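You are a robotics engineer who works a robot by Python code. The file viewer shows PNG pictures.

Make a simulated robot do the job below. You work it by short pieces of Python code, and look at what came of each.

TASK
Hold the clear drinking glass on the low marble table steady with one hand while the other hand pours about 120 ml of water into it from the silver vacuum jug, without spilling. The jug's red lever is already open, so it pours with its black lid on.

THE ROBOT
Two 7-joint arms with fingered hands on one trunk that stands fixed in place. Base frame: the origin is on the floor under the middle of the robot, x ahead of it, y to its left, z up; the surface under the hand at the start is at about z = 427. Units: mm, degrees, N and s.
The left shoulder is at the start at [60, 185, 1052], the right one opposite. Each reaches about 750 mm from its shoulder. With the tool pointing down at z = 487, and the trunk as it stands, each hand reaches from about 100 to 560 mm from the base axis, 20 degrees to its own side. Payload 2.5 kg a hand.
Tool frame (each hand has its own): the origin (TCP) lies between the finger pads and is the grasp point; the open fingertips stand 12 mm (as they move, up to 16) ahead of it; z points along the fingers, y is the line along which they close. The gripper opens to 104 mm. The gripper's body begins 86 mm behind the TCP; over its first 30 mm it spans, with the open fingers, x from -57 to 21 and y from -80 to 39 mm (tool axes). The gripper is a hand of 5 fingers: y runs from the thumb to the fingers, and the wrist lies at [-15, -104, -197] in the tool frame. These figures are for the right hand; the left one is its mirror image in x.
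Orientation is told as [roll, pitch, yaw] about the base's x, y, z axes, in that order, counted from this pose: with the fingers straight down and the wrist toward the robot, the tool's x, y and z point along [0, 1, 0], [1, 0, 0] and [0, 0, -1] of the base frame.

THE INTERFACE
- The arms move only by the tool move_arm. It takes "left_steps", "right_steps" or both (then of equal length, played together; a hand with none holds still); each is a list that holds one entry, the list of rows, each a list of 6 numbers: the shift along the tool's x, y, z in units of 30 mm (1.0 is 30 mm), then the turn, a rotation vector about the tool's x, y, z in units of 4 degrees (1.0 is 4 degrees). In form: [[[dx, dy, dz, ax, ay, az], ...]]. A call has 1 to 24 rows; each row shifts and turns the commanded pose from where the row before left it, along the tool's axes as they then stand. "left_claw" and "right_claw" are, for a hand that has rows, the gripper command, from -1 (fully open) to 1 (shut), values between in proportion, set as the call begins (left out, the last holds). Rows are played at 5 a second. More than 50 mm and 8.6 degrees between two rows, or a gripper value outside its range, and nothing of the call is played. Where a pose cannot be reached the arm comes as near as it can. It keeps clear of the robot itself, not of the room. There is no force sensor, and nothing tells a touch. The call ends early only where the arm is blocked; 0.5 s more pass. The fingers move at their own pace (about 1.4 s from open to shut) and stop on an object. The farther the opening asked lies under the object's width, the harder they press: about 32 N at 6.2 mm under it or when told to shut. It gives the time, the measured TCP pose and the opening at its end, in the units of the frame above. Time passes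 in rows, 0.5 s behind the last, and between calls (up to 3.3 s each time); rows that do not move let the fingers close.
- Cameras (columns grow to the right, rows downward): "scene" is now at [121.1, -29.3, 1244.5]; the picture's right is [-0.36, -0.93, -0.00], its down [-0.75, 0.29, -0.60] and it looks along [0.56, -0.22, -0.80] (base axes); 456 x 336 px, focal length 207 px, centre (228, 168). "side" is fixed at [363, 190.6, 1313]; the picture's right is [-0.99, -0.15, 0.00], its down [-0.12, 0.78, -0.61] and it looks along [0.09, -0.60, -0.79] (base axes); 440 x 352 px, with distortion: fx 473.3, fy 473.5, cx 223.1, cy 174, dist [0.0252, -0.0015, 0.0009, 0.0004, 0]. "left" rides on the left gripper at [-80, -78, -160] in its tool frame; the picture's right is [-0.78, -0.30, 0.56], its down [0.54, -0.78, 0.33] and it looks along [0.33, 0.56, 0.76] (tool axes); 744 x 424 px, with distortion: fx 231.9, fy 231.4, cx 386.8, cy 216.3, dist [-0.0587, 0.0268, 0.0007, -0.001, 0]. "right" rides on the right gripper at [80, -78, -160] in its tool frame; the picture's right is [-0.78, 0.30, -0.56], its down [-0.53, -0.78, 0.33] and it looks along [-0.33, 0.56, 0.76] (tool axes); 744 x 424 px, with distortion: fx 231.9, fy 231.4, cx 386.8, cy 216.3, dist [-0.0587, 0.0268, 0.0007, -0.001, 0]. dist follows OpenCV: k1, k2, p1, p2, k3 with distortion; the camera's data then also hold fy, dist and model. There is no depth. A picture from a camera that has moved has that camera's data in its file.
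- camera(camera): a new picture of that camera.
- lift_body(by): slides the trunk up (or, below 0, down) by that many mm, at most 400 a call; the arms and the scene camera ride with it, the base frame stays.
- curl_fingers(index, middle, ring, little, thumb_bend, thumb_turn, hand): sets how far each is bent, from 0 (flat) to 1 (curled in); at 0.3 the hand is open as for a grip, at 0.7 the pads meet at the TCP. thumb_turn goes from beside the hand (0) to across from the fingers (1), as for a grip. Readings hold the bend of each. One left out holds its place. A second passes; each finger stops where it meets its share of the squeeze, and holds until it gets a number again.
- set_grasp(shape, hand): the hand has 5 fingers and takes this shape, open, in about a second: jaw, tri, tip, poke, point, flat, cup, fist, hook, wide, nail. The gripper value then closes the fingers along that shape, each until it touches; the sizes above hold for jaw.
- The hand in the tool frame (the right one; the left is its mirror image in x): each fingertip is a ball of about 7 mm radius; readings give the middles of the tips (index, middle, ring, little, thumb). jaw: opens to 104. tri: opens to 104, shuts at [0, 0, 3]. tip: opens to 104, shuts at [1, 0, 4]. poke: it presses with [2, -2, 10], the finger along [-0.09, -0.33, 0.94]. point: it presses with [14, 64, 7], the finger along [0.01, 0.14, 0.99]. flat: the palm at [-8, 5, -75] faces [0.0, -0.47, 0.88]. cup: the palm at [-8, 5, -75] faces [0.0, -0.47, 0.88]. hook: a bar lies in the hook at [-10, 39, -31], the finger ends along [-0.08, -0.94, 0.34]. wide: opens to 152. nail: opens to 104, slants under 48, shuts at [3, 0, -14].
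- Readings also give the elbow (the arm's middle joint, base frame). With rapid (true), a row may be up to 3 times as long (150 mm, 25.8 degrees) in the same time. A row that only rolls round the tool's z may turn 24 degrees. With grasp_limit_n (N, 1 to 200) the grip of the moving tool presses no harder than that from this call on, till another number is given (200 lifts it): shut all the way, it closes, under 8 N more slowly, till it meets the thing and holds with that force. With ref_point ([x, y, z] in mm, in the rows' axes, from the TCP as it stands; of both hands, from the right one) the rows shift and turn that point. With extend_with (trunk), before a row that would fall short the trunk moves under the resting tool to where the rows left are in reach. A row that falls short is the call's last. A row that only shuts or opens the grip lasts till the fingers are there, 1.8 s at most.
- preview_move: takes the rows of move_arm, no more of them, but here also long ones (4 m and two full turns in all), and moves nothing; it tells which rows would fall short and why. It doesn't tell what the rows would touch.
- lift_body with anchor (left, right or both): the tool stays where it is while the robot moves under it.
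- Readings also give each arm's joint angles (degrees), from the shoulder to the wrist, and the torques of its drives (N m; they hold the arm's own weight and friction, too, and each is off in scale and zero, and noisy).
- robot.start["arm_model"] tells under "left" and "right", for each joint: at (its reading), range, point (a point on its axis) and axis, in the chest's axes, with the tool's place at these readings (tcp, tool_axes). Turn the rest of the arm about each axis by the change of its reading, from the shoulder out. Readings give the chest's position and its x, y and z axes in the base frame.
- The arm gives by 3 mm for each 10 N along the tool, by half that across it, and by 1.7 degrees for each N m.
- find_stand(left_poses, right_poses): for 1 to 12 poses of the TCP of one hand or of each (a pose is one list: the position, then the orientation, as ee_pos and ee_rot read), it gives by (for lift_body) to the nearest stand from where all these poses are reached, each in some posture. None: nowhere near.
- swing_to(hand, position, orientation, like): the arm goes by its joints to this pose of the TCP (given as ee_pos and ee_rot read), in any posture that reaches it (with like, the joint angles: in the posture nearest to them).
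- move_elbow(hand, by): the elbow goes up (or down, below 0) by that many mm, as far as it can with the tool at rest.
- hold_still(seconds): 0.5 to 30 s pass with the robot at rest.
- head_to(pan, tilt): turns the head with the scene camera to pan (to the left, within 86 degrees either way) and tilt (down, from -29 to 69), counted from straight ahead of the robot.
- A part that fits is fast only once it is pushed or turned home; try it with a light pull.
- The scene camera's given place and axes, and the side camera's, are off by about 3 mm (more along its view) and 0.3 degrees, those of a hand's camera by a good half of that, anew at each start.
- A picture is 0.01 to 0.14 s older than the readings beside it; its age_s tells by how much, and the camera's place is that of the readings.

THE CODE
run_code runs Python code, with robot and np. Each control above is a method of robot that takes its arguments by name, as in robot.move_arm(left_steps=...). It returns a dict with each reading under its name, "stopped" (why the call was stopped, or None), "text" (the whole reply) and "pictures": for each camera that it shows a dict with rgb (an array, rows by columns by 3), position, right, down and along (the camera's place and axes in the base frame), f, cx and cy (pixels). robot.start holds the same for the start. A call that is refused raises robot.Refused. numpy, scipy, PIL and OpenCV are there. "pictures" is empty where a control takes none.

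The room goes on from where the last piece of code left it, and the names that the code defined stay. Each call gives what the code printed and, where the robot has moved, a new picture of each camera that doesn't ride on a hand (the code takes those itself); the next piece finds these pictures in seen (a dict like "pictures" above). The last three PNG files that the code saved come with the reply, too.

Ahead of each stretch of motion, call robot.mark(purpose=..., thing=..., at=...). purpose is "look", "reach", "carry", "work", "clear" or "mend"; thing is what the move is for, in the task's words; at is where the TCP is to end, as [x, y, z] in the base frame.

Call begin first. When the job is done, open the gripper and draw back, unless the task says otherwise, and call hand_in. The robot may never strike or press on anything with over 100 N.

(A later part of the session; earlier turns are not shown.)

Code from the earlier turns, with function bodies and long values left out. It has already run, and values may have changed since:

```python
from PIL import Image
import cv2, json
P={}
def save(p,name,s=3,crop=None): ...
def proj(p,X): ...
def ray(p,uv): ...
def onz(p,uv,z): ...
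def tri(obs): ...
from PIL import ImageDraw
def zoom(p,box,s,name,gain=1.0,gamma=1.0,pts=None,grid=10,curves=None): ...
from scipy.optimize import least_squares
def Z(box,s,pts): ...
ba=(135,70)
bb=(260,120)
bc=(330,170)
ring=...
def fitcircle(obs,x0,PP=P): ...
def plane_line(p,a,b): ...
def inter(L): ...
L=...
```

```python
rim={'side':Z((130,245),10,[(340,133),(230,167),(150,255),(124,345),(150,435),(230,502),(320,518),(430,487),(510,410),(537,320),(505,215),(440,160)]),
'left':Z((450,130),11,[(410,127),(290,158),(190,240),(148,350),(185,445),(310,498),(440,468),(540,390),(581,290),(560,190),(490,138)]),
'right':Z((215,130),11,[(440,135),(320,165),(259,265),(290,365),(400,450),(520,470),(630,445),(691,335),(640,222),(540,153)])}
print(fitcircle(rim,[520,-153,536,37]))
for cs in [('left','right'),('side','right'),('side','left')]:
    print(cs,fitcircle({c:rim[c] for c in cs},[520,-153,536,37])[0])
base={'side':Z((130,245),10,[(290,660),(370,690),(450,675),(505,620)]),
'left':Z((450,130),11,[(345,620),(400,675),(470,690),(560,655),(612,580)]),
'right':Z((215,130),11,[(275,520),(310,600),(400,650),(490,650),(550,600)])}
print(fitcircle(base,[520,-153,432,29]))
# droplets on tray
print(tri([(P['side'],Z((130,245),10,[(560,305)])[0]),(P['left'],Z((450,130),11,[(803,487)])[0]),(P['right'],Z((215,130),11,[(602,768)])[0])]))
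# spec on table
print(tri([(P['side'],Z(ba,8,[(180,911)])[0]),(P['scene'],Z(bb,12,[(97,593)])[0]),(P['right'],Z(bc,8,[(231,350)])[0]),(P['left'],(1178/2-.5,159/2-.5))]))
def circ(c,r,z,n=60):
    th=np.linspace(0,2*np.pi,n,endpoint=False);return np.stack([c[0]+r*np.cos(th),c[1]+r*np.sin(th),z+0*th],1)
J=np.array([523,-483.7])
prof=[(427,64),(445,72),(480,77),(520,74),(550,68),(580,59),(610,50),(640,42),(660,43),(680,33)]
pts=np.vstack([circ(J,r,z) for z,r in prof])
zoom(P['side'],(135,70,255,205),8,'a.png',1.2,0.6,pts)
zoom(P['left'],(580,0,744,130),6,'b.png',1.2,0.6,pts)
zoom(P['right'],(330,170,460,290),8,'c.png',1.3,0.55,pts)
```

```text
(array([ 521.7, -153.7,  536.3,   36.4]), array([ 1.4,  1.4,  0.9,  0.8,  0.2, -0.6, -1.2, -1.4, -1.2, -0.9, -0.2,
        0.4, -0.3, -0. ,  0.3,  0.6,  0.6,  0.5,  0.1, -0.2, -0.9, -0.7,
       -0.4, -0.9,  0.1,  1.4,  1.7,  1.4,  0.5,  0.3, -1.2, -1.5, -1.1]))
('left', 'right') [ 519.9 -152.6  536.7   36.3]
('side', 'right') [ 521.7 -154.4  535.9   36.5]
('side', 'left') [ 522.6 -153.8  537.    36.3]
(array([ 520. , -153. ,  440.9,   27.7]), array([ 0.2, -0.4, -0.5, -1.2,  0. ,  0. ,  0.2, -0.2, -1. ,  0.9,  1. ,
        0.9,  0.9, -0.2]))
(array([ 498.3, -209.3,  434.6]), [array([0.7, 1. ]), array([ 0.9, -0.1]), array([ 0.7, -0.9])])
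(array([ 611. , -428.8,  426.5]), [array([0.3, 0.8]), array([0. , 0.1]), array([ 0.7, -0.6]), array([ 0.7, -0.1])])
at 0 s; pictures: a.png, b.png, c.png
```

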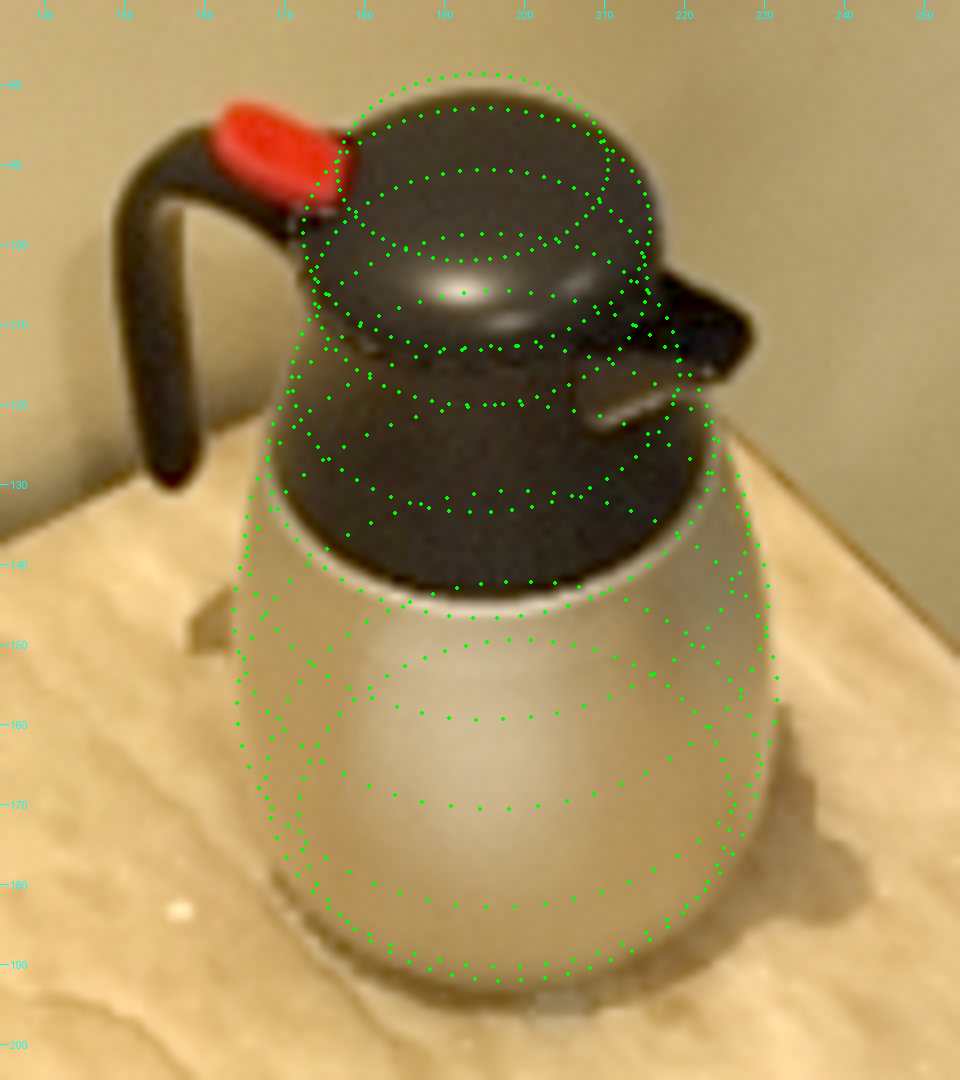

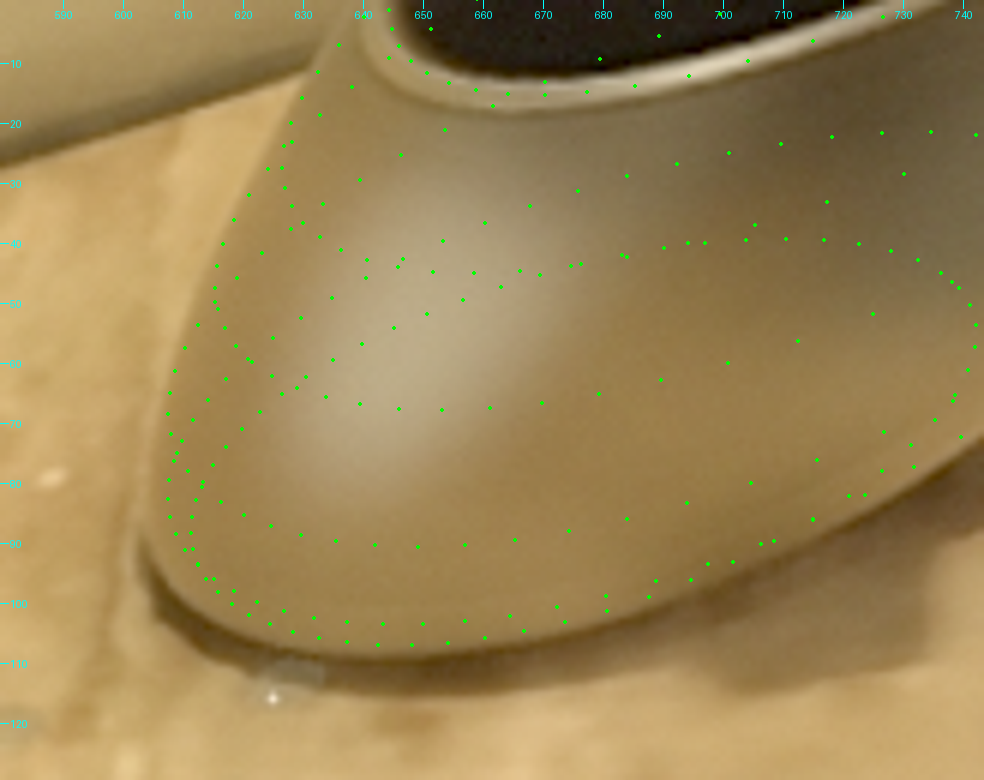

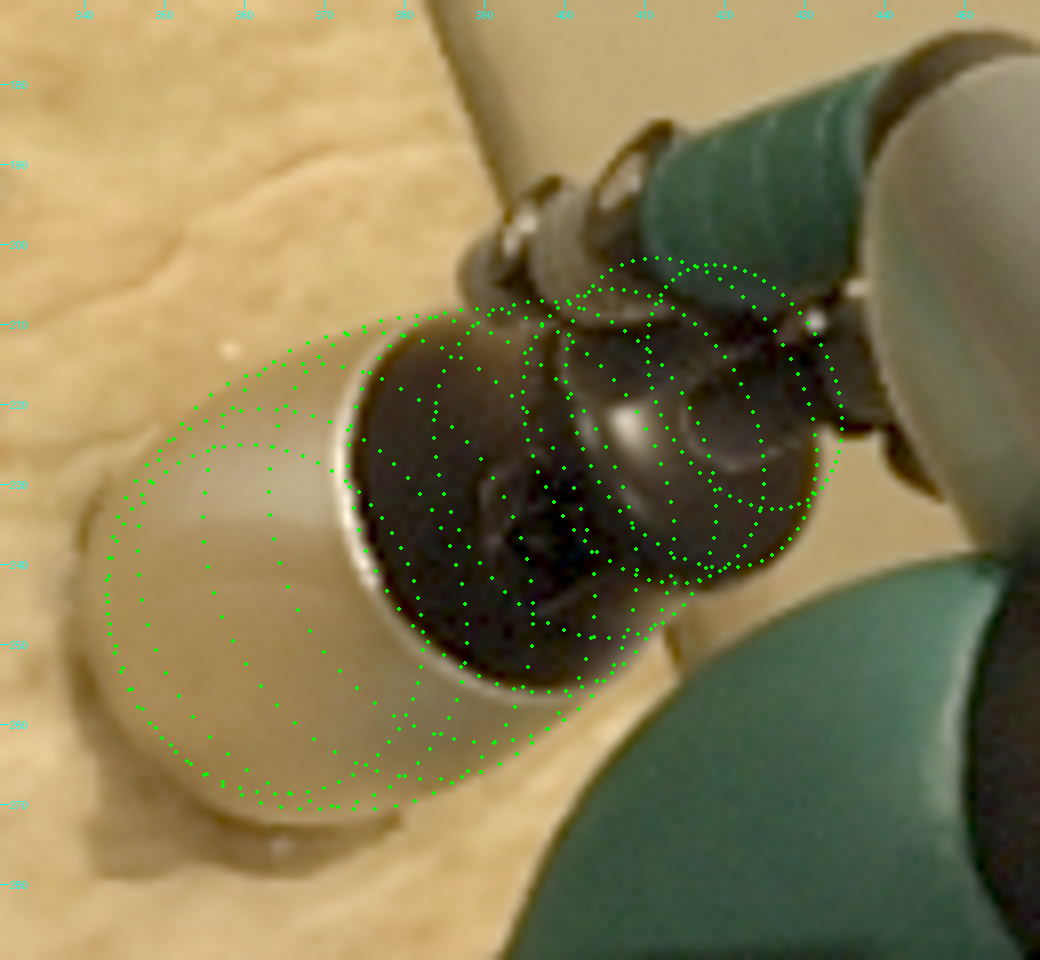

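```python
J=np.array([522.,-482.5]); G=np.array([520.8,-153.3])
def onplane(p,uv,phi,off=0):
    u=np.array([np.cos(np.radians(phi)),np.sin(np.radians(phi)),0]);n=np.array([-u[1],u[0],0])
    d=ray(p,uv);o=np.r_[J,0]+off*n
    t=(o-p['position'])@n/(d@n);X=p['position']+t*d
    return round((X-o)@u,1),round(X[2],1)
for phi in [150,155,160,165]:
    print(phi)
    for nm,uv in [('tip',(738,355)),('spout base bottom',(615,425)),('lever',(280,152)),('hend',(171,480)),('h outer top',(120,200)),('h inner top',(175,203)),('h inner mid',(188,330)),('h outer mid',(122,330)),('h root under',(290,245)),('top',(200,125))]:
        print('   ',nm,onplane(P['side'],Z(ba,8,[uv])[0],phi))
    print('  scene lever',onplane(P['scene'],Z(bb,12,[(415,188)])[0],phi),'hend',onplane(P['scene'],Z(bb,12,[(322,345)])[0],phi),'right tip',onplane(P['right'],Z(bc,8,[(512,565)])[0],phi))
for c,a,b in [('side',(790/3,480/3),(1319/3,172/3)),('scene',(950/3,622/3),(1265/3,740/3))]:
    print('wall foot',c,onz(P[c],a,0),onz(P[c],b,0))
print('table far edge',onz(P['side'],(0,618/3),427),onz(P['side'],(500/3,367/3),427))
for nm,l,r_,s in [('c1',(868,274),(565,234),None),('c2',(1133,267),(625,432),None),('c3',(1085,474),(415,466),None),('c4',(825,426),(359,223),None)]:
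    print(nm,tri([(P['left'],(l[0]/2-.5,l[1]/2-.5)),(P['right'],(r_[0]/2-.5,r_[1]/2-.5))]))
from scipy.spatial.transform import Rotation as Rot
AM=robot.start['arm_model']
def fk(h,q,chest=(1.6,-1.6,1051.5),full=False):
    m=AM[h];R=np.eye(3);t=np.zeros(3);pts=[]
    for i in range(7):
        p=np.array(m['point'][i]);a=np.array(m['axis'][i]);a=a/np.linalg.norm(a)
        pts.append(R@p+t)
        Ri=Rot.from_rotvec(a*np.radians(q[i]-m['at'][i])).as_matrix()
        t=t+R@(p-Ri@p);R=R@Ri
    pos=R@np.array(m['tcp'])+t+chest;Rt=R@np.array(m['tool_axes']).T
    return (pos,Rt,np.array(pts)+chest) if full else (pos,Rt)
R0=np.array([[0,1,0],[1,0,0],[0,0,-1.]]).T
def rpy2R(r): return Rot.from_euler('xyz',r,degrees=True).as_matrix()@R0
def R2rpy(R): return Rot.from_matrix(R@R0.T).as_euler('xyz',degrees=True)
print(fk('right',AM['right']['at'],full=True))
zoom(P['side'],(245,0,440,110),6,'a.png',1.2,0.7)
zoom(P['scene'],(290,110,400,200),10,'b.png',1.2,0.7)
```

```text
150
    tip (np.float64(81.3), np.float64(667.6))
    spout base bottom (np.float64(42.2), np.float64(618.1))
    lever (np.float64(-68.6), np.float64(646.6))
    hend (np.float64(-133.0), np.float64(479.8))
    h outer top (np.float64(-135.0), np.float64(591.3))
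    h inner top (np.float64(-112.3), np.float64(603.4))
    h inner mid (np.float64(-115.0), np.float64(553.7))
    h outer mid (np.float64(-143.7), np.float64(535.9))
    h root under (np.float64(-69.1), np.float64(613.7))
    top (np.float64(-97.8), np.float64(639.4))
  scene lever (np.float64(-136.8), np.float64(586.0)) hend (np.float64(-194.6), np.float64(435.3)) right tip (np.float64(101.0), np.float64(687.5))
155
    tip (np.float64(76.4), np.float64(659.1))
    spout base bottom (np.float64(39.4), np.float64(613.3))
    lever (np.float64(-63.0), np.float64(653.9))
    hend (np.float64(-120.8), np.float64(497.3))
    h outer top (np.float64(-122.5), np.float64(606.7))
    h inner top (np.float64(-102.3), np.float64(616.0))
    h inner mid (np.float64(-104.7), np.float64(567.5))
    h outer mid (np.float64(-130.2), np.float64(553.4))
    h root under (np.float64(-63.4), np.float64(621.4))
    top (np.float64(-89.3), np.float64(649.8))
  scene lever (np.float64(-103.8), np.float64(617.0)) hend (np.float64(-144.7), np.float64(488.5)) right tip (np.float64(68.6), np.float64(646.6))
160
    tip (np.float64(72.6), np.float64(651.5))
    spout base bottom (np.float64(37.2), np.float64(609.2))
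    lever (np.float64(-58.6), np.float64(660.1))
    hend (np.float64(-111.4), np.float64(511.9))
    h outer top (np.float64(-112.9), np.float64(619.5))
    h inner top (np.float64(-94.6), np.float64(626.6))
    h inner mid (np.float64(-96.8), np.float64(579.1))
    h outer mid (np.float64(-119.9), np.float64(568.0))
    h root under (np.float64(-58.9), np.float64(627.9))
    top (np.float64(-82.7), np.float64(658.6))
  scene lever (np.float64(-84.1), np.float64(636.0)) hend (np.float64(-115.8), np.float64(520.1)) right tip (np.float64(52.2), np.float64(625.4))
165
    tip (np.float64(69.6), np.float64(644.5))
    spout base bottom (np.float64(35.5), np.float64(605.4))
    lever (np.float64(-55.1), np.float64(665.5))
    hend (np.float64(-104.1), np.float64(524.4))
    h outer top (np.float64(-105.5), np.float64(630.5))
    h inner top (np.float64(-88.6), np.float64(635.8))
    h inner mid (np.float64(-90.6), np.float64(589.1))
    h outer mid (np.float64(-111.9), np.float64(580.6))
    h root under (np.float64(-55.5), np.float64(633.7))
    top (np.float64(-77.6), np.float64(666.3))
  scene lever (np.float64(-71.1), np.float64(649.1)) hend (np.float64(-97.2), np.float64(541.4)) right tip (np.float64(42.4), np.float64(612.3))
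wall foot side [ 380.55775476 -887.9803212     0.        ] [ -307.86452156 -1563.99589588     0.        ]
wall foot scene [ 471.11463679 -790.14060428    0.        ] [   37.3220128  -1209.89363462     0.        ]
table far edge [ 943.3547531  -317.63612484  427.        ] [ 633.0279109  -624.48891458  427.        ]
c1 (array([ 717.1, -104.6,  459.6]), [array([1.2, 0.9]), array([ 0.4, -1.5])])
c2 (array([ 515.2, -313.7,  447.2]), [array([1.2, 1. ]), array([ 0.5, -1.1])])
c3 (array([ 359.7, -158.2,  455.5]), [array([0.7, 0.8]), array([ 0.6, -0.9])])
c4 (array([557. ,  42.6, 455.8]), [array([0.5, 0.5]), array([ 0.2, -0.8])])
(array([ 316.4, -346.1,  841. ]), array([[-9.0e-04,  1.0e+00,  2.5e-03],
       [ 1.0e+00,  9.0e-04, -2.1e-03],
       [-2.1e-03,  2.5e-03, -1.0e+00]]), array([[  59.7, -124.4, 1051.8],
       [  59.7, -184.6, 1051.9],
       [  53.3, -240.4, 1110.3],
       [  53.6, -380.9, 1238.3],
       [ 110.8, -385.9, 1177. ],
       [ 211.5, -360.8, 1038. ],
       [ 244.7, -360.8,  994.2]]))
at 0 s; pictures: a.png, b.png
```

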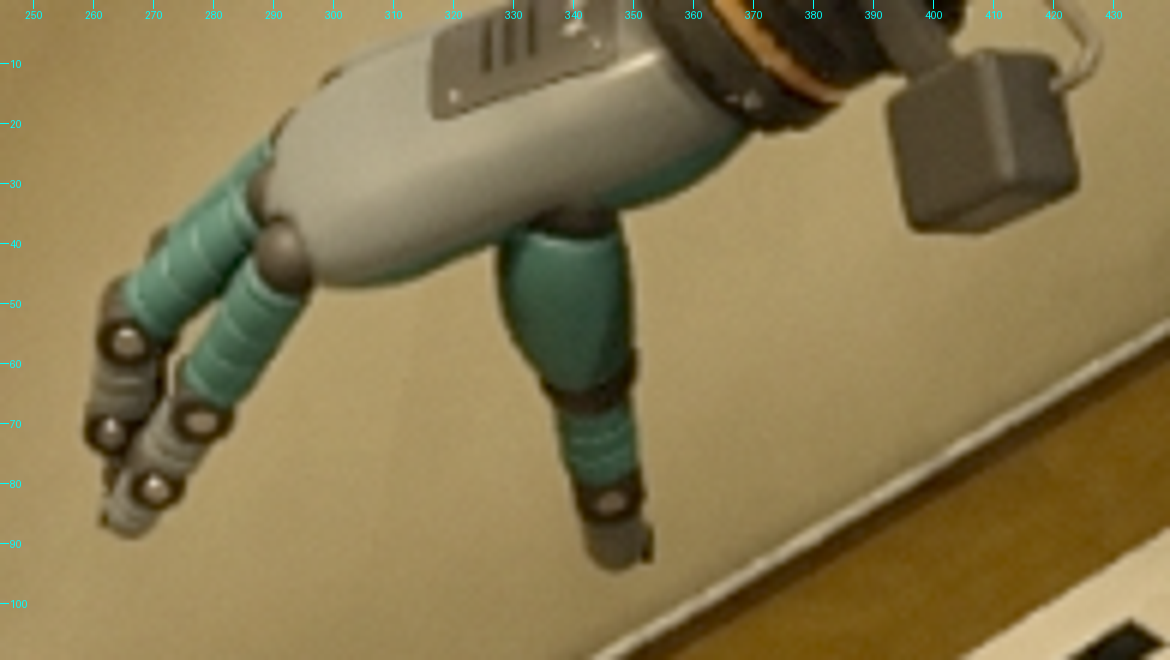

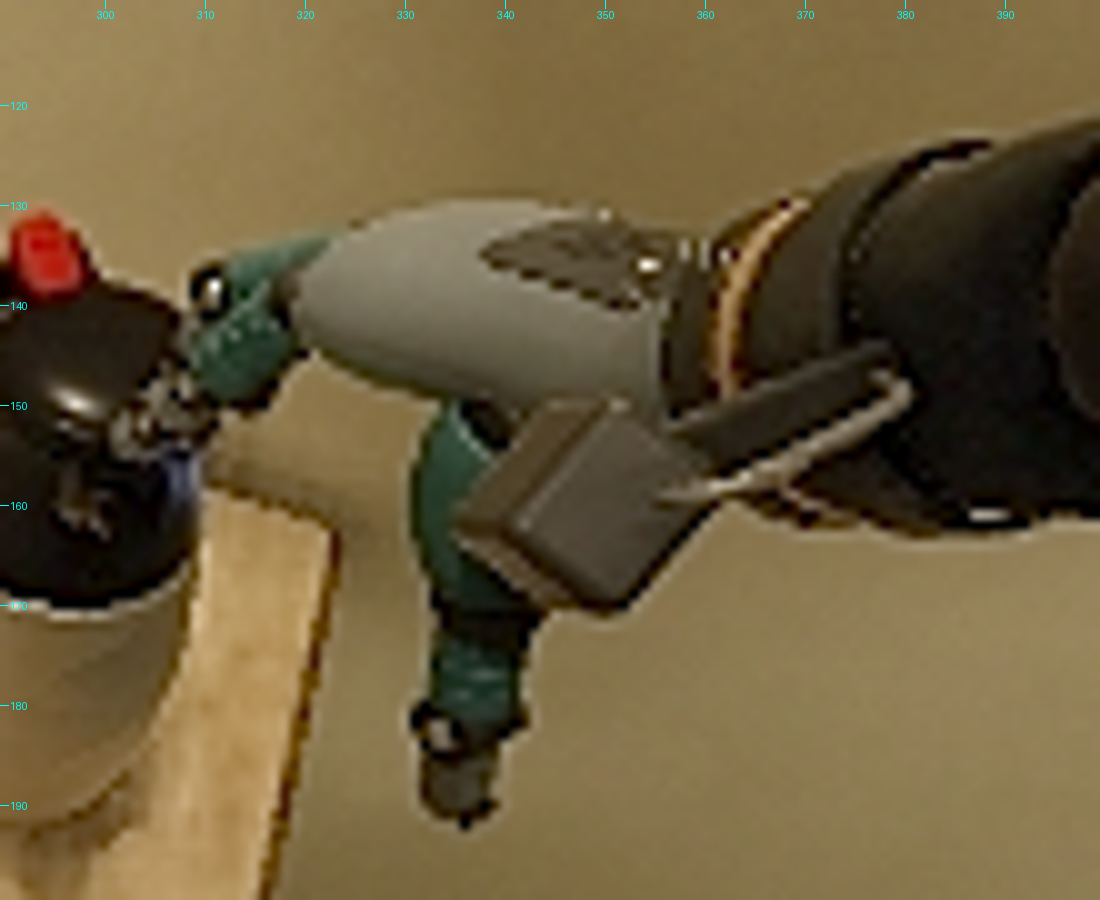

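```python
S=robot.start
Tp=np.array(S['right_ee_pos']);TR=rpy2R(S['right_ee_rot'])
def totool_plane(p,uv,xt):
    d=TR.T@ray(p,uv);o=TR.T@(p['position']-Tp);t=(xt-o[0])/d[0];return (o+t*d).round(1)
for nm,uv,xt in [('idx mcp',(285,257),10),('idx pip',(202,421),14),('idx dip',(157,488),14),('idx tip',(130,515),6),('mid pip',(127,341),-3),('mid dip',(110,433),-3),('th base',(570,215),0),('th mcp',(588,375),0),('th ip',(610,501),8),('th tip',(615,545),0),('palm1',(350,287),10),('palm2',(490,235),10),('palm3',(700,172),10)]:
    print(nm,totool_plane(P['side'],Z((245,0),6,[uv])[0],xt))
def toolR(h,psi,pitch=0,roll=0):
    # z heading psi, pitched down by pitch; index finger on top
    z=np.array([np.cos(np.radians(psi))*np.cos(np.radians(pitch)),np.sin(np.radians(psi))*np.cos(np.radians(pitch)),-np.sin(np.radians(pitch))])
    up=np.array([0,0,1.]);x=up-z*(up@z);x/=np.linalg.norm(x)
    if h=='left': x=-x
    y=np.cross(z,x);R=np.stack([x,y,z],1)
    return R@Rot.from_euler('z',roll,degrees=True).as_matrix()
for psi in [40,50,60,68,75]:
    for pitch in [0,15,30]:
        R=toolR('right',psi,pitch);p=np.r_[J,620]+R[:,2]*12
        w=p+R@np.array([-15,-104,-197.])
        r=robot.find_stand(right_poses=[list(map(float,np.r_[p,R2rpy(R)]))])
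        print(psi,pitch,w.round(),round(np.hypot(w[0]-60,w[1]+185)),r.get('by'),r['text'][:150].replace('\n',' '))
```

```text
idx mcp [ 10.   34.4 -81.6]
idx pip [ 14.   48.3 -37.2]
idx dip [ 14.   57.1 -15.7]
idx tip [ 6.  63.1  0.7]
mid pip [ -3.   67.9 -44.6]
mid dip [ -3.   70.1 -16.7]
th base [  0.  -25.8 -91.5]
th mcp [  0.  -38.  -49.2]
th ip [  8.  -48.9 -19.7]
th tip [  0.  -54.3   0.6]
palm1 [ 10.   19.2 -75.2]
palm2 [ 10.   -8.7 -91.8]
palm3 [  10.   -48.7 -111.6]
40 0 [ 313. -522.  605.] 421 -400.0 by: -400.0
40 15 [ 315. -520.  653.] 421 -400.0 by: -400.0
40 30 [ 327. -511.  700.] 421 -300.0 by: -300.0
50 0 [ 323. -557.  605.] 456 -400.0 by: -400.0
50 15 [ 325. -556.  653.] 456 -400.0 by: -400.0
50 30 [ 335. -544.  700.] 452 -300.0 by: -300.0
60 0 [ 339. -591.  605.] 493 -400.0 by: -400.0
60 15 [ 341. -589.  653.] 492 -400.0 by: -400.0
60 30 [ 348. -576.  700.] 485 -300.0 by: -300.0
68 0 [ 356. -615.  605.] 522 None by: None
68 15 [ 357. -613.  653.] 521 None by: None
68 30 [ 363. -599.  700.] 513 None by: None
75 0 [ 374. -634.  605.] 548 None by: None
75 15 [ 374. -632.  653.] 546 None by: None
75 30 [ 378. -618.  700.] 537 None by: None
at 0 s; pictures: scene, side
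```

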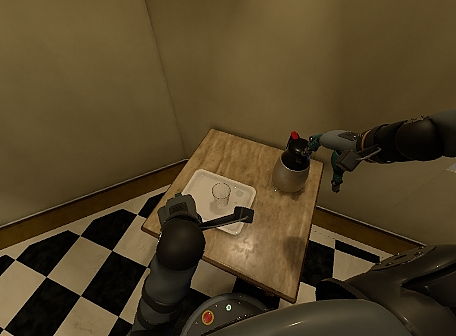

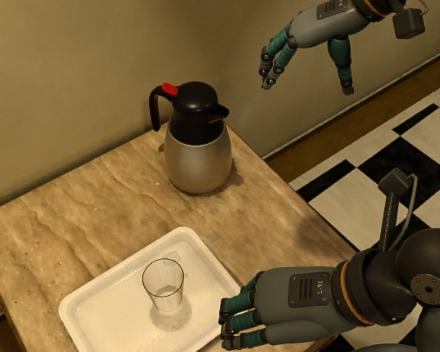

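```python
from scipy.spatial.transform import Slerp
def ik(h,p,R,q0,chest,w=0.02):
    lo,hi=np.array(AM[h]['range']).T
    def res(q):
        pp,RR=fk(h,q,chest)
        return np.r_[pp-p,200*Rot.from_matrix(RR@R.T).as_rotvec(),w*(q-q0)]
    s=least_squares(res,np.clip(q0,lo+1e-3,hi-1e-3),bounds=(lo,hi));return s.x,np.linalg.norm(s.fun[:6])
def ease(n):
    t=np.arange(1,n+1)/n
    # trapezoid-like smooth profile
    v=np.minimum(1,np.minimum((np.arange(n)+.5),(n-np.arange(n)-.5))/max(1,n*0.22));v=np.sin(v*np.pi/2)
    return np.cumsum(v)/v.sum()
def interp(A,B,n,s=None):
    s=ease(n) if s is None else s
    rv=Rot.from_matrix(B[1]@A[1].T).as_rotvec()
    return [(A[0]+(B[0]-A[0])*t,Rot.from_rotvec(rv*t).as_matrix()@A[1]) for t in s]
def rows(A,poses):
    out=[];p,R=A
    for p2,R2 in poses:
        d=R.T@(p2-p)/30;r=np.degrees(Rot.from_matrix(R.T@R2).as_rotvec())/4
        out.append([float(v) for v in np.r_[d,r]]);p,R=p2,R2
    return out
def rmax(rw):
    a=np.array(rw);return round(np.linalg.norm(a[:,:3],axis=1).max()*30,1),round(np.linalg.norm(a[:,3:],axis=1).max()*4,1)
def meas(r,h): return np.array(r[h+'_ee_pos'],float),rpy2R(r[h+'_ee_rot'])
def simpath(h,q,poses,chest,every=6):
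    for i,(p,R) in enumerate(poses):
        q,e=ik(h,p,R,q,chest)
        if i%every==every-1 or i==len(poses)-1:
            pts=fk(h,q,chest,True)[2];print('  ',i,q.round(),round(e,1),'elbow',pts[3].round(),'wrist',pts[5].round())
    return q
def hold(h,c,z,psi,pitch,zc,yc=0):
    R=toolR(h,psi,pitch);return (np.r_[c,z]-R@np.array([0,yc,zc]),R)
DZ=340
cmd={h:meas(S,h) for h in ['left','right']}
preR=hold('right',J,622,35,5,85,-5);grR=hold('right',J,615,57,5,-8)
preL=hold('left',G,512,-70,20,85);grL=hold('left',G,505,-70,20,0)
up=np.array([0,0,DZ]);ch0=np.array(S['chest position']);ch1=ch0-up
print(preR[0],preL[0])
pR=interp(cmd['right'],(preR[0]+up,preR[1]),22);pL=interp(cmd['left'],(preL[0]+up,preL[1]),22)
print(rmax(rows(cmd['right'],pR)),rmax(rows(cmd['left'],pL)))
print('R');q=simpath('right',np.array(S['right_joint angles']),pR,ch0)
q=simpath('right',q,interp(preR,grR,6),ch1)
PHI=158.
def jugR(head,th):
    # jug frame: x spout, z axis
    return Rot.from_euler('z',head,degrees=True).as_matrix()@Rot.from_euler('y',th,degrees=True).as_matrix()
Rj0=jugR(PHI,0);tip0=np.r_[J,662]+Rj0[:,0]*80
relp=Rj0.T@(grR[0]-tip0);relR=Rj0.T@grR[1]
def tool_from_tip(tip,head,th):
    Rj=jugR(head,th);return (np.array(tip)+Rj@relp,Rj@relR)
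for head in [90,110,125]:
    print('head',head)
    A=tool_from_tip(np.r_[G-20*jugR(head,0)[:2,0],660],head,25);B=tool_from_tip(np.r_[G-15*jugR(head,0)[:2,0],566],head,85)
    q2=simpath('right',q,interp(grR,A,12),ch1);simpath('right',q2,interp(A,B,12),ch1)
print('L');q=simpath('left',np.array(S['left_joint angles']),pL,ch0);simpath('left',q,interp(preL,grL,6),ch1)
print(robot.preview_move(left_steps=[rows(cmd['left'],pL)],right_steps=[rows(cmd['right'],pR)])['text'])
```

```text
[ 455.50491369 -535.16423363  629.40823813] [493.48152659 -78.24311117 541.07171218]
(np.float64(14.5), np.float64(5.3)) (np.float64(11.5), np.float64(3.9))
R
   5 [ 18. 129. -57. 120.  28.  11. 102.] 0.0 elbow [  21. -404. 1206.] wrist [ 208. -442. 1035.]
   11 [ 27. 119. -66. 100.  40.  28. 111.] 0.0 elbow [  16. -430. 1157.] wrist [ 206. -521. 1012.]
   17 [ 33. 108. -70.  85.  56.  34. 122.] 0.0 elbow [  30. -448. 1110.] wrist [ 221. -559.  981.]
   21 [ 36. 104. -70.  81.  64.  34. 124.] 0.0 elbow [  38. -451. 1093.] wrist [ 234. -563.  972.]
   5 [ 49.  77. -59.  50.   5.  50. 164.] 0.0 elbow [ 124. -444.  671.] wrist [ 331. -585.  617.]
head 90
   5 [ 39.  88. -60. 116. 147.  47.  14.] 0.0 elbow [  84. -454.  699.] wrist [ 305. -356.  616.]
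   11 [ 49.  44. -66. 114. 134. 107. -30.] 0.0 elbow [ 222. -358.  582.] wrist [ 354. -139.  594.]
   5 [ 51.  47. -80. 107. 116. 101. -39.] 0.0 elbow [ 215. -370.  590.] wrist [ 354. -163.  534.]
   11 [ 54.  53. -89. 102. 100.  91. -49.] 0.0 elbow [ 205. -388.  608.] wrist [ 354. -208.  504.]
head 110
   5 [ 38.  86. -57. 105. 132.  31.  29.] 0.0 elbow [  90. -453.  691.] wrist [ 325. -390.  613.]
   11 [ 46.  53. -62. 113. 139.  80. -19.] 0.0 elbow [ 193. -391.  598.] wrist [ 360. -197.  594.]
   5 [ 46.  54. -72. 103. 111.  77. -19.] 0.0 elbow [ 190. -392.  596.] wrist [ 368. -219.  534.]
   11 [ 49.  55. -79.  92.  87.  74. -21.] 0.0 elbow [ 191. -396.  605.] wrist [ 383. -262.  504.]
head 125
   5 [ 32.  82. -47.  98. 111.  21.  49.] 0.0 elbow [  99. -450.  675.] wrist [ 343. -410.  610.]
   11 [ 44.  57. -57. 108. 138.  57. -10.] 0.0 elbow [ 180. -401.  603.] wrist [ 376. -237.  594.]
   5 [ 43.  55. -64.  96. 100.  59.  -0.] 0.0 elbow [ 183. -394.  593.] wrist [ 390. -256.  534.]
   11 [ 48.  53. -72.  80.  71.  67.   5.] 0.0 elbow [ 197. -388.  597.] wrist [ 416. -294.  504.]
L
   5 [   7.   -8.  -39.  131.  -18. -101.   38.] 0.0 elbow [107. 134. 790.] wrist [245.  29. 977.]
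   11 [  6. -12. -25. 128.  -5. -85.  44.] 0.0 elbow [106. 119. 793.] wrist [281.  60. 970.]
   17 [  7. -17. -16. 119.   6. -65.  50.] 0.0 elbow [109.  99. 799.] wrist [316.  69. 946.]
   21 [  7. -20. -14. 114.  10. -57.  52.] 0.0 elbow [112.  90. 803.] wrist [330.  65. 934.]
   5 [ 12. -23. -20.  94.   1. -41.  60.] 0.0 elbow [130.  73. 475.] wrist [358. -10. 558.]
every row is in reach
left fingertips at the last pose, as now bent (base frame): [[549.0, -61.0, 886.0], [549.0, -56.0, 870.0], [546.0, -47.0, 856.0], [536.0, -26.0, 848.0], [438.0, -98.0, 881.0]]
right fingertips at the last pose, as now bent (base frame): [[492.0, -580.0, 976.0], [492.0, -581.0, 959.0], [487.0, -584.0, 943.0], [470.0, -594.0, 929.0], [423.0, -485.0, 970.0]]
at 0 s; pictures: scene, side
```

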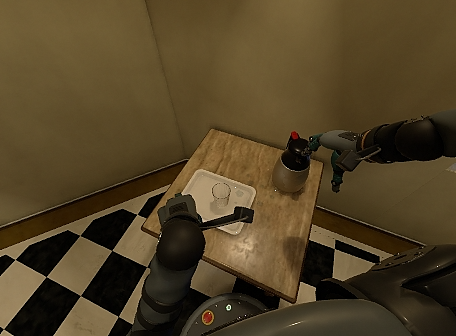

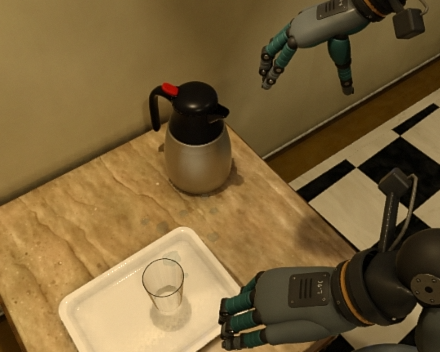

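```python
def show(r,hs=('left','right')):
    print('t',r['t'],'stopped',r['stopped'],'chest',r['chest position'])
    for h in hs:
        p,R=meas(r,h)
        print(h,'pos',r[h+'_ee_pos'],'err',(p-cmd[h][0]).round(1),np.degrees(Rot.from_matrix(R@cmd[h][1].T).as_rotvec()).round(2),'w',r[h+'_gripper_width'],'bend',r[h+'_bend'])
        print('    q',r[h+'_joint angles'],'elbow',r[h+'_elbow'],'tau',r[h+'_joint torques'])
LOG=[]
def go(left=None,right=None,**kw):
    a={}
    if left is not None:a['left_steps']=[rows(cmd['left'],left)]
    if right is not None:a['right_steps']=[rows(cmd['right'],right)]
    r=robot.move_arm(**a,**kw)
    if left is not None:cmd['left']=left[-1]
    if right is not None:cmd['right']=right[-1]
    LOG.append({k:v for k,v in r.items() if k!='pictures'})
    return r
def pv(left=None,right=None):
    a={}
    if left is not None:a['left_steps']=[rows(cmd['left'],left)]
    if right is not None:a['right_steps']=[rows(cmd['right'],right)]
    return robot.preview_move(**a)['text']
def cam(c): return robot.camera(camera=c)['pictures'][c]
preL=hold('left',G,512,-80,20,85)
pR=interp(cmd['right'],(preR[0]+up,preR[1]),18);pL=interp(cmd['left'],(preL[0]+up,preL[1]),18)
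print(rmax(rows(cmd['right'],pR)),rmax(rows(cmd['left'],pL)))
t=pv(pL,pR);print(t)
assert t.startswith('every row')
robot.mark(purpose='reach',thing='silver vacuum jug and clear drinking glass',at=[float(v) for v in preR[0]])
robot.set_grasp(shape='wide',hand='right')
r=go(pL,pR,right_claw=-0.8);show(r)
assert r['stopped'] is None
P1={c:cam(c) for c in ['left','right','scene','side']}
print(r['right_fingertips'])
save(P1['right'],'a.png',2);save(P1['left'],'b.png',2)
```

```text
(np.float64(17.7), np.float64(6.5)) (np.float64(14.7), np.float64(4.7))
every row is in reach
left fingertips at the last pose, as now bent (base frame): [[565.0, -68.0, 886.0], [565.0, -63.0, 870.0], [564.0, -53.0, 855.0], [557.0, -31.0, 848.0], [449.0, -85.0, 881.0]]
right fingertips at the last pose, as now bent (base frame): [[492.0, -580.0, 977.0], [492.0, -581.0, 960.0], [487.0, -584.0, 943.0], [470.0, -594.0, 930.0], [423.0, -485.0, 970.0]]
t 5.8 stopped None chest [1.7, -1.4, 1051.8]
left pos [506.7, -73.9, 881.4] err [-0.2  0.7  0.3] [ 0.41 -0.03 -0.2 ] w 103.4 bend [0.3, 0.3, 0.3, 0.3, 0.3, 0.97]
    q [25.4, 13.9, -31.7, 108.2, 29.4, -46.7, 76.5] elbow [188.0, 238.9, 822.1] tau [8.66, -0.89, 2.81, 4.17, 0.0, 1.15, -0.03]
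right pos [456.6, -535.1, 968.4] err [ 1.1  0.1 -1. ] [ 0.14 -0.02  0.1 ] w 138.5 bend [0.2, 0.21, 0.18, 0.09, 0.0, 1.0]
    q [37.5, 104.2, -70.8, 82.5, 64.4, 33.4, 123.6] elbow [34.5, -449.6, 1096.1] tau [3.22, 8.85, 4.95, -1.32, 0.27, 0.88, -0.15]
[[6.2, 76.0, -8.3], [-10.9, 75.6, -6.8], [-27.1, 76.4, -11.2], [-44.1, 72.3, -30.6], [-0.2, -76.0, -8.3]]
at 6 s; pictures: scene, side, a.png, b.png
```

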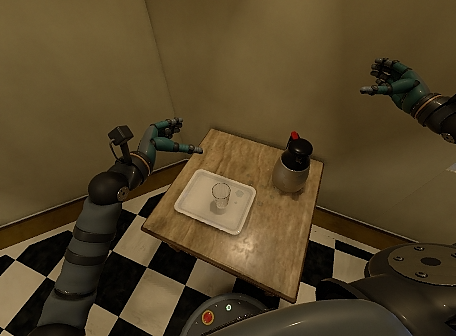

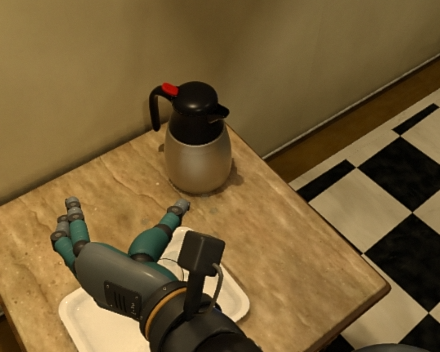

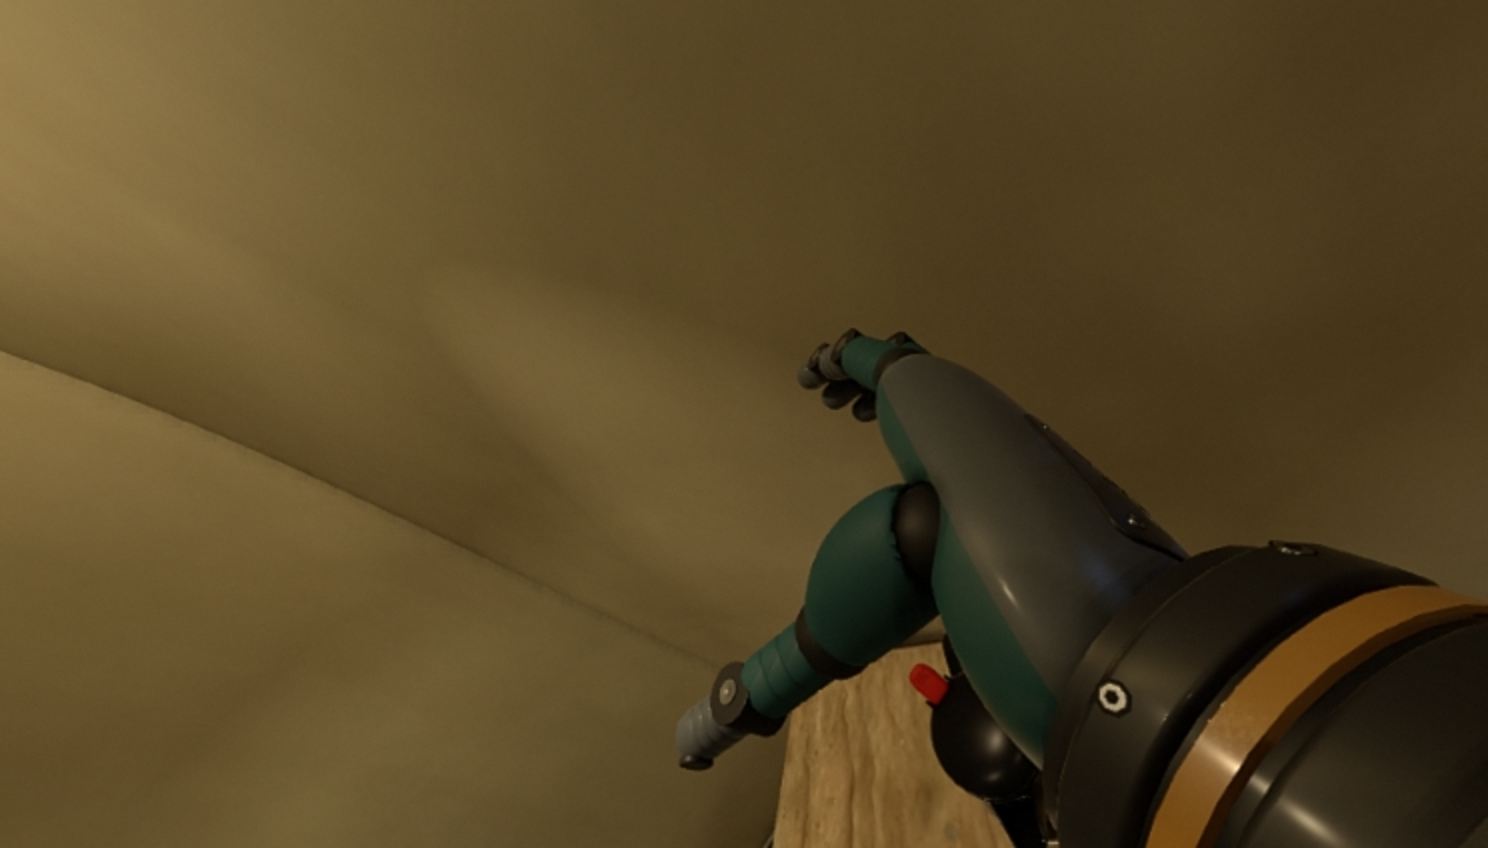

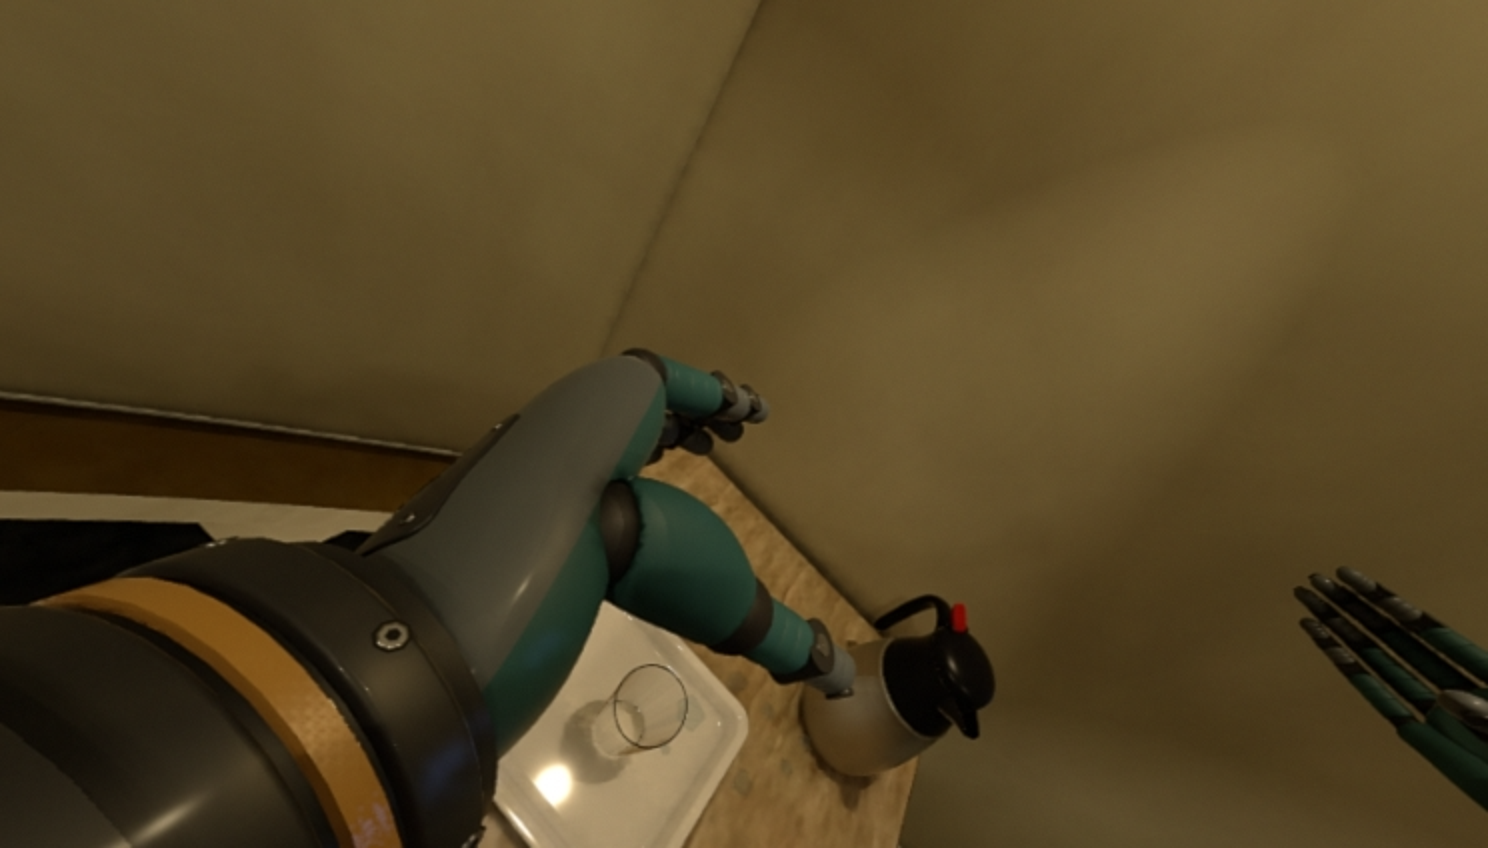

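```python
r=robot.lift_body(by=-DZ)
for h in cmd: cmd[h]=(cmd[h][0]-up,cmd[h][1])
show(r)
P2={c:cam(c) for c in ['left','right','scene','side']}
zoom(P2['right'],(0,0,744,424),2,'a.png',1.2,0.7,grid=50);zoom(P2['left'],(0,0,744,424),2,'b.png',1.2,0.8,grid=50);zoom(P2['scene'],(0,0,456,336),3,'c.png',1.2,0.7,grid=50)
```

```text
t 10.4 stopped None chest [1.1, -0.8, 714.0]
left pos [506.9, -73.3, 542.3] err [-0.   1.3  1.2] [ 0.33 -0.15 -0.3 ] w 103.4 bend [0.3, 0.3, 0.3, 0.3, 0.3, 0.97]
    q [25.5, 13.9, -31.9, 107.8, 29.3, -46.3, 76.6] elbow [188.0, 241.9, 482.1] tau [7.82, -0.62, 2.49, 3.69, 0.02, 1.35, -0.1]
right pos [456.2, -534.5, 630.8] err [0.7 0.7 1.4] [ 0.2  -0.11 -0.  ] w 138.5 bend [0.2, 0.21, 0.18, 0.09, 0.0, 1.0]
    q [37.8, 103.9, -71.1, 82.0, 64.1, 33.5, 123.7] elbow [37.0, -453.6, 753.5] tau [3.11, 8.37, 4.79, -1.5, 0.32, 0.93, -0.25]
at 10 s; pictures: scene, side, a.png, b.png, c.png
```

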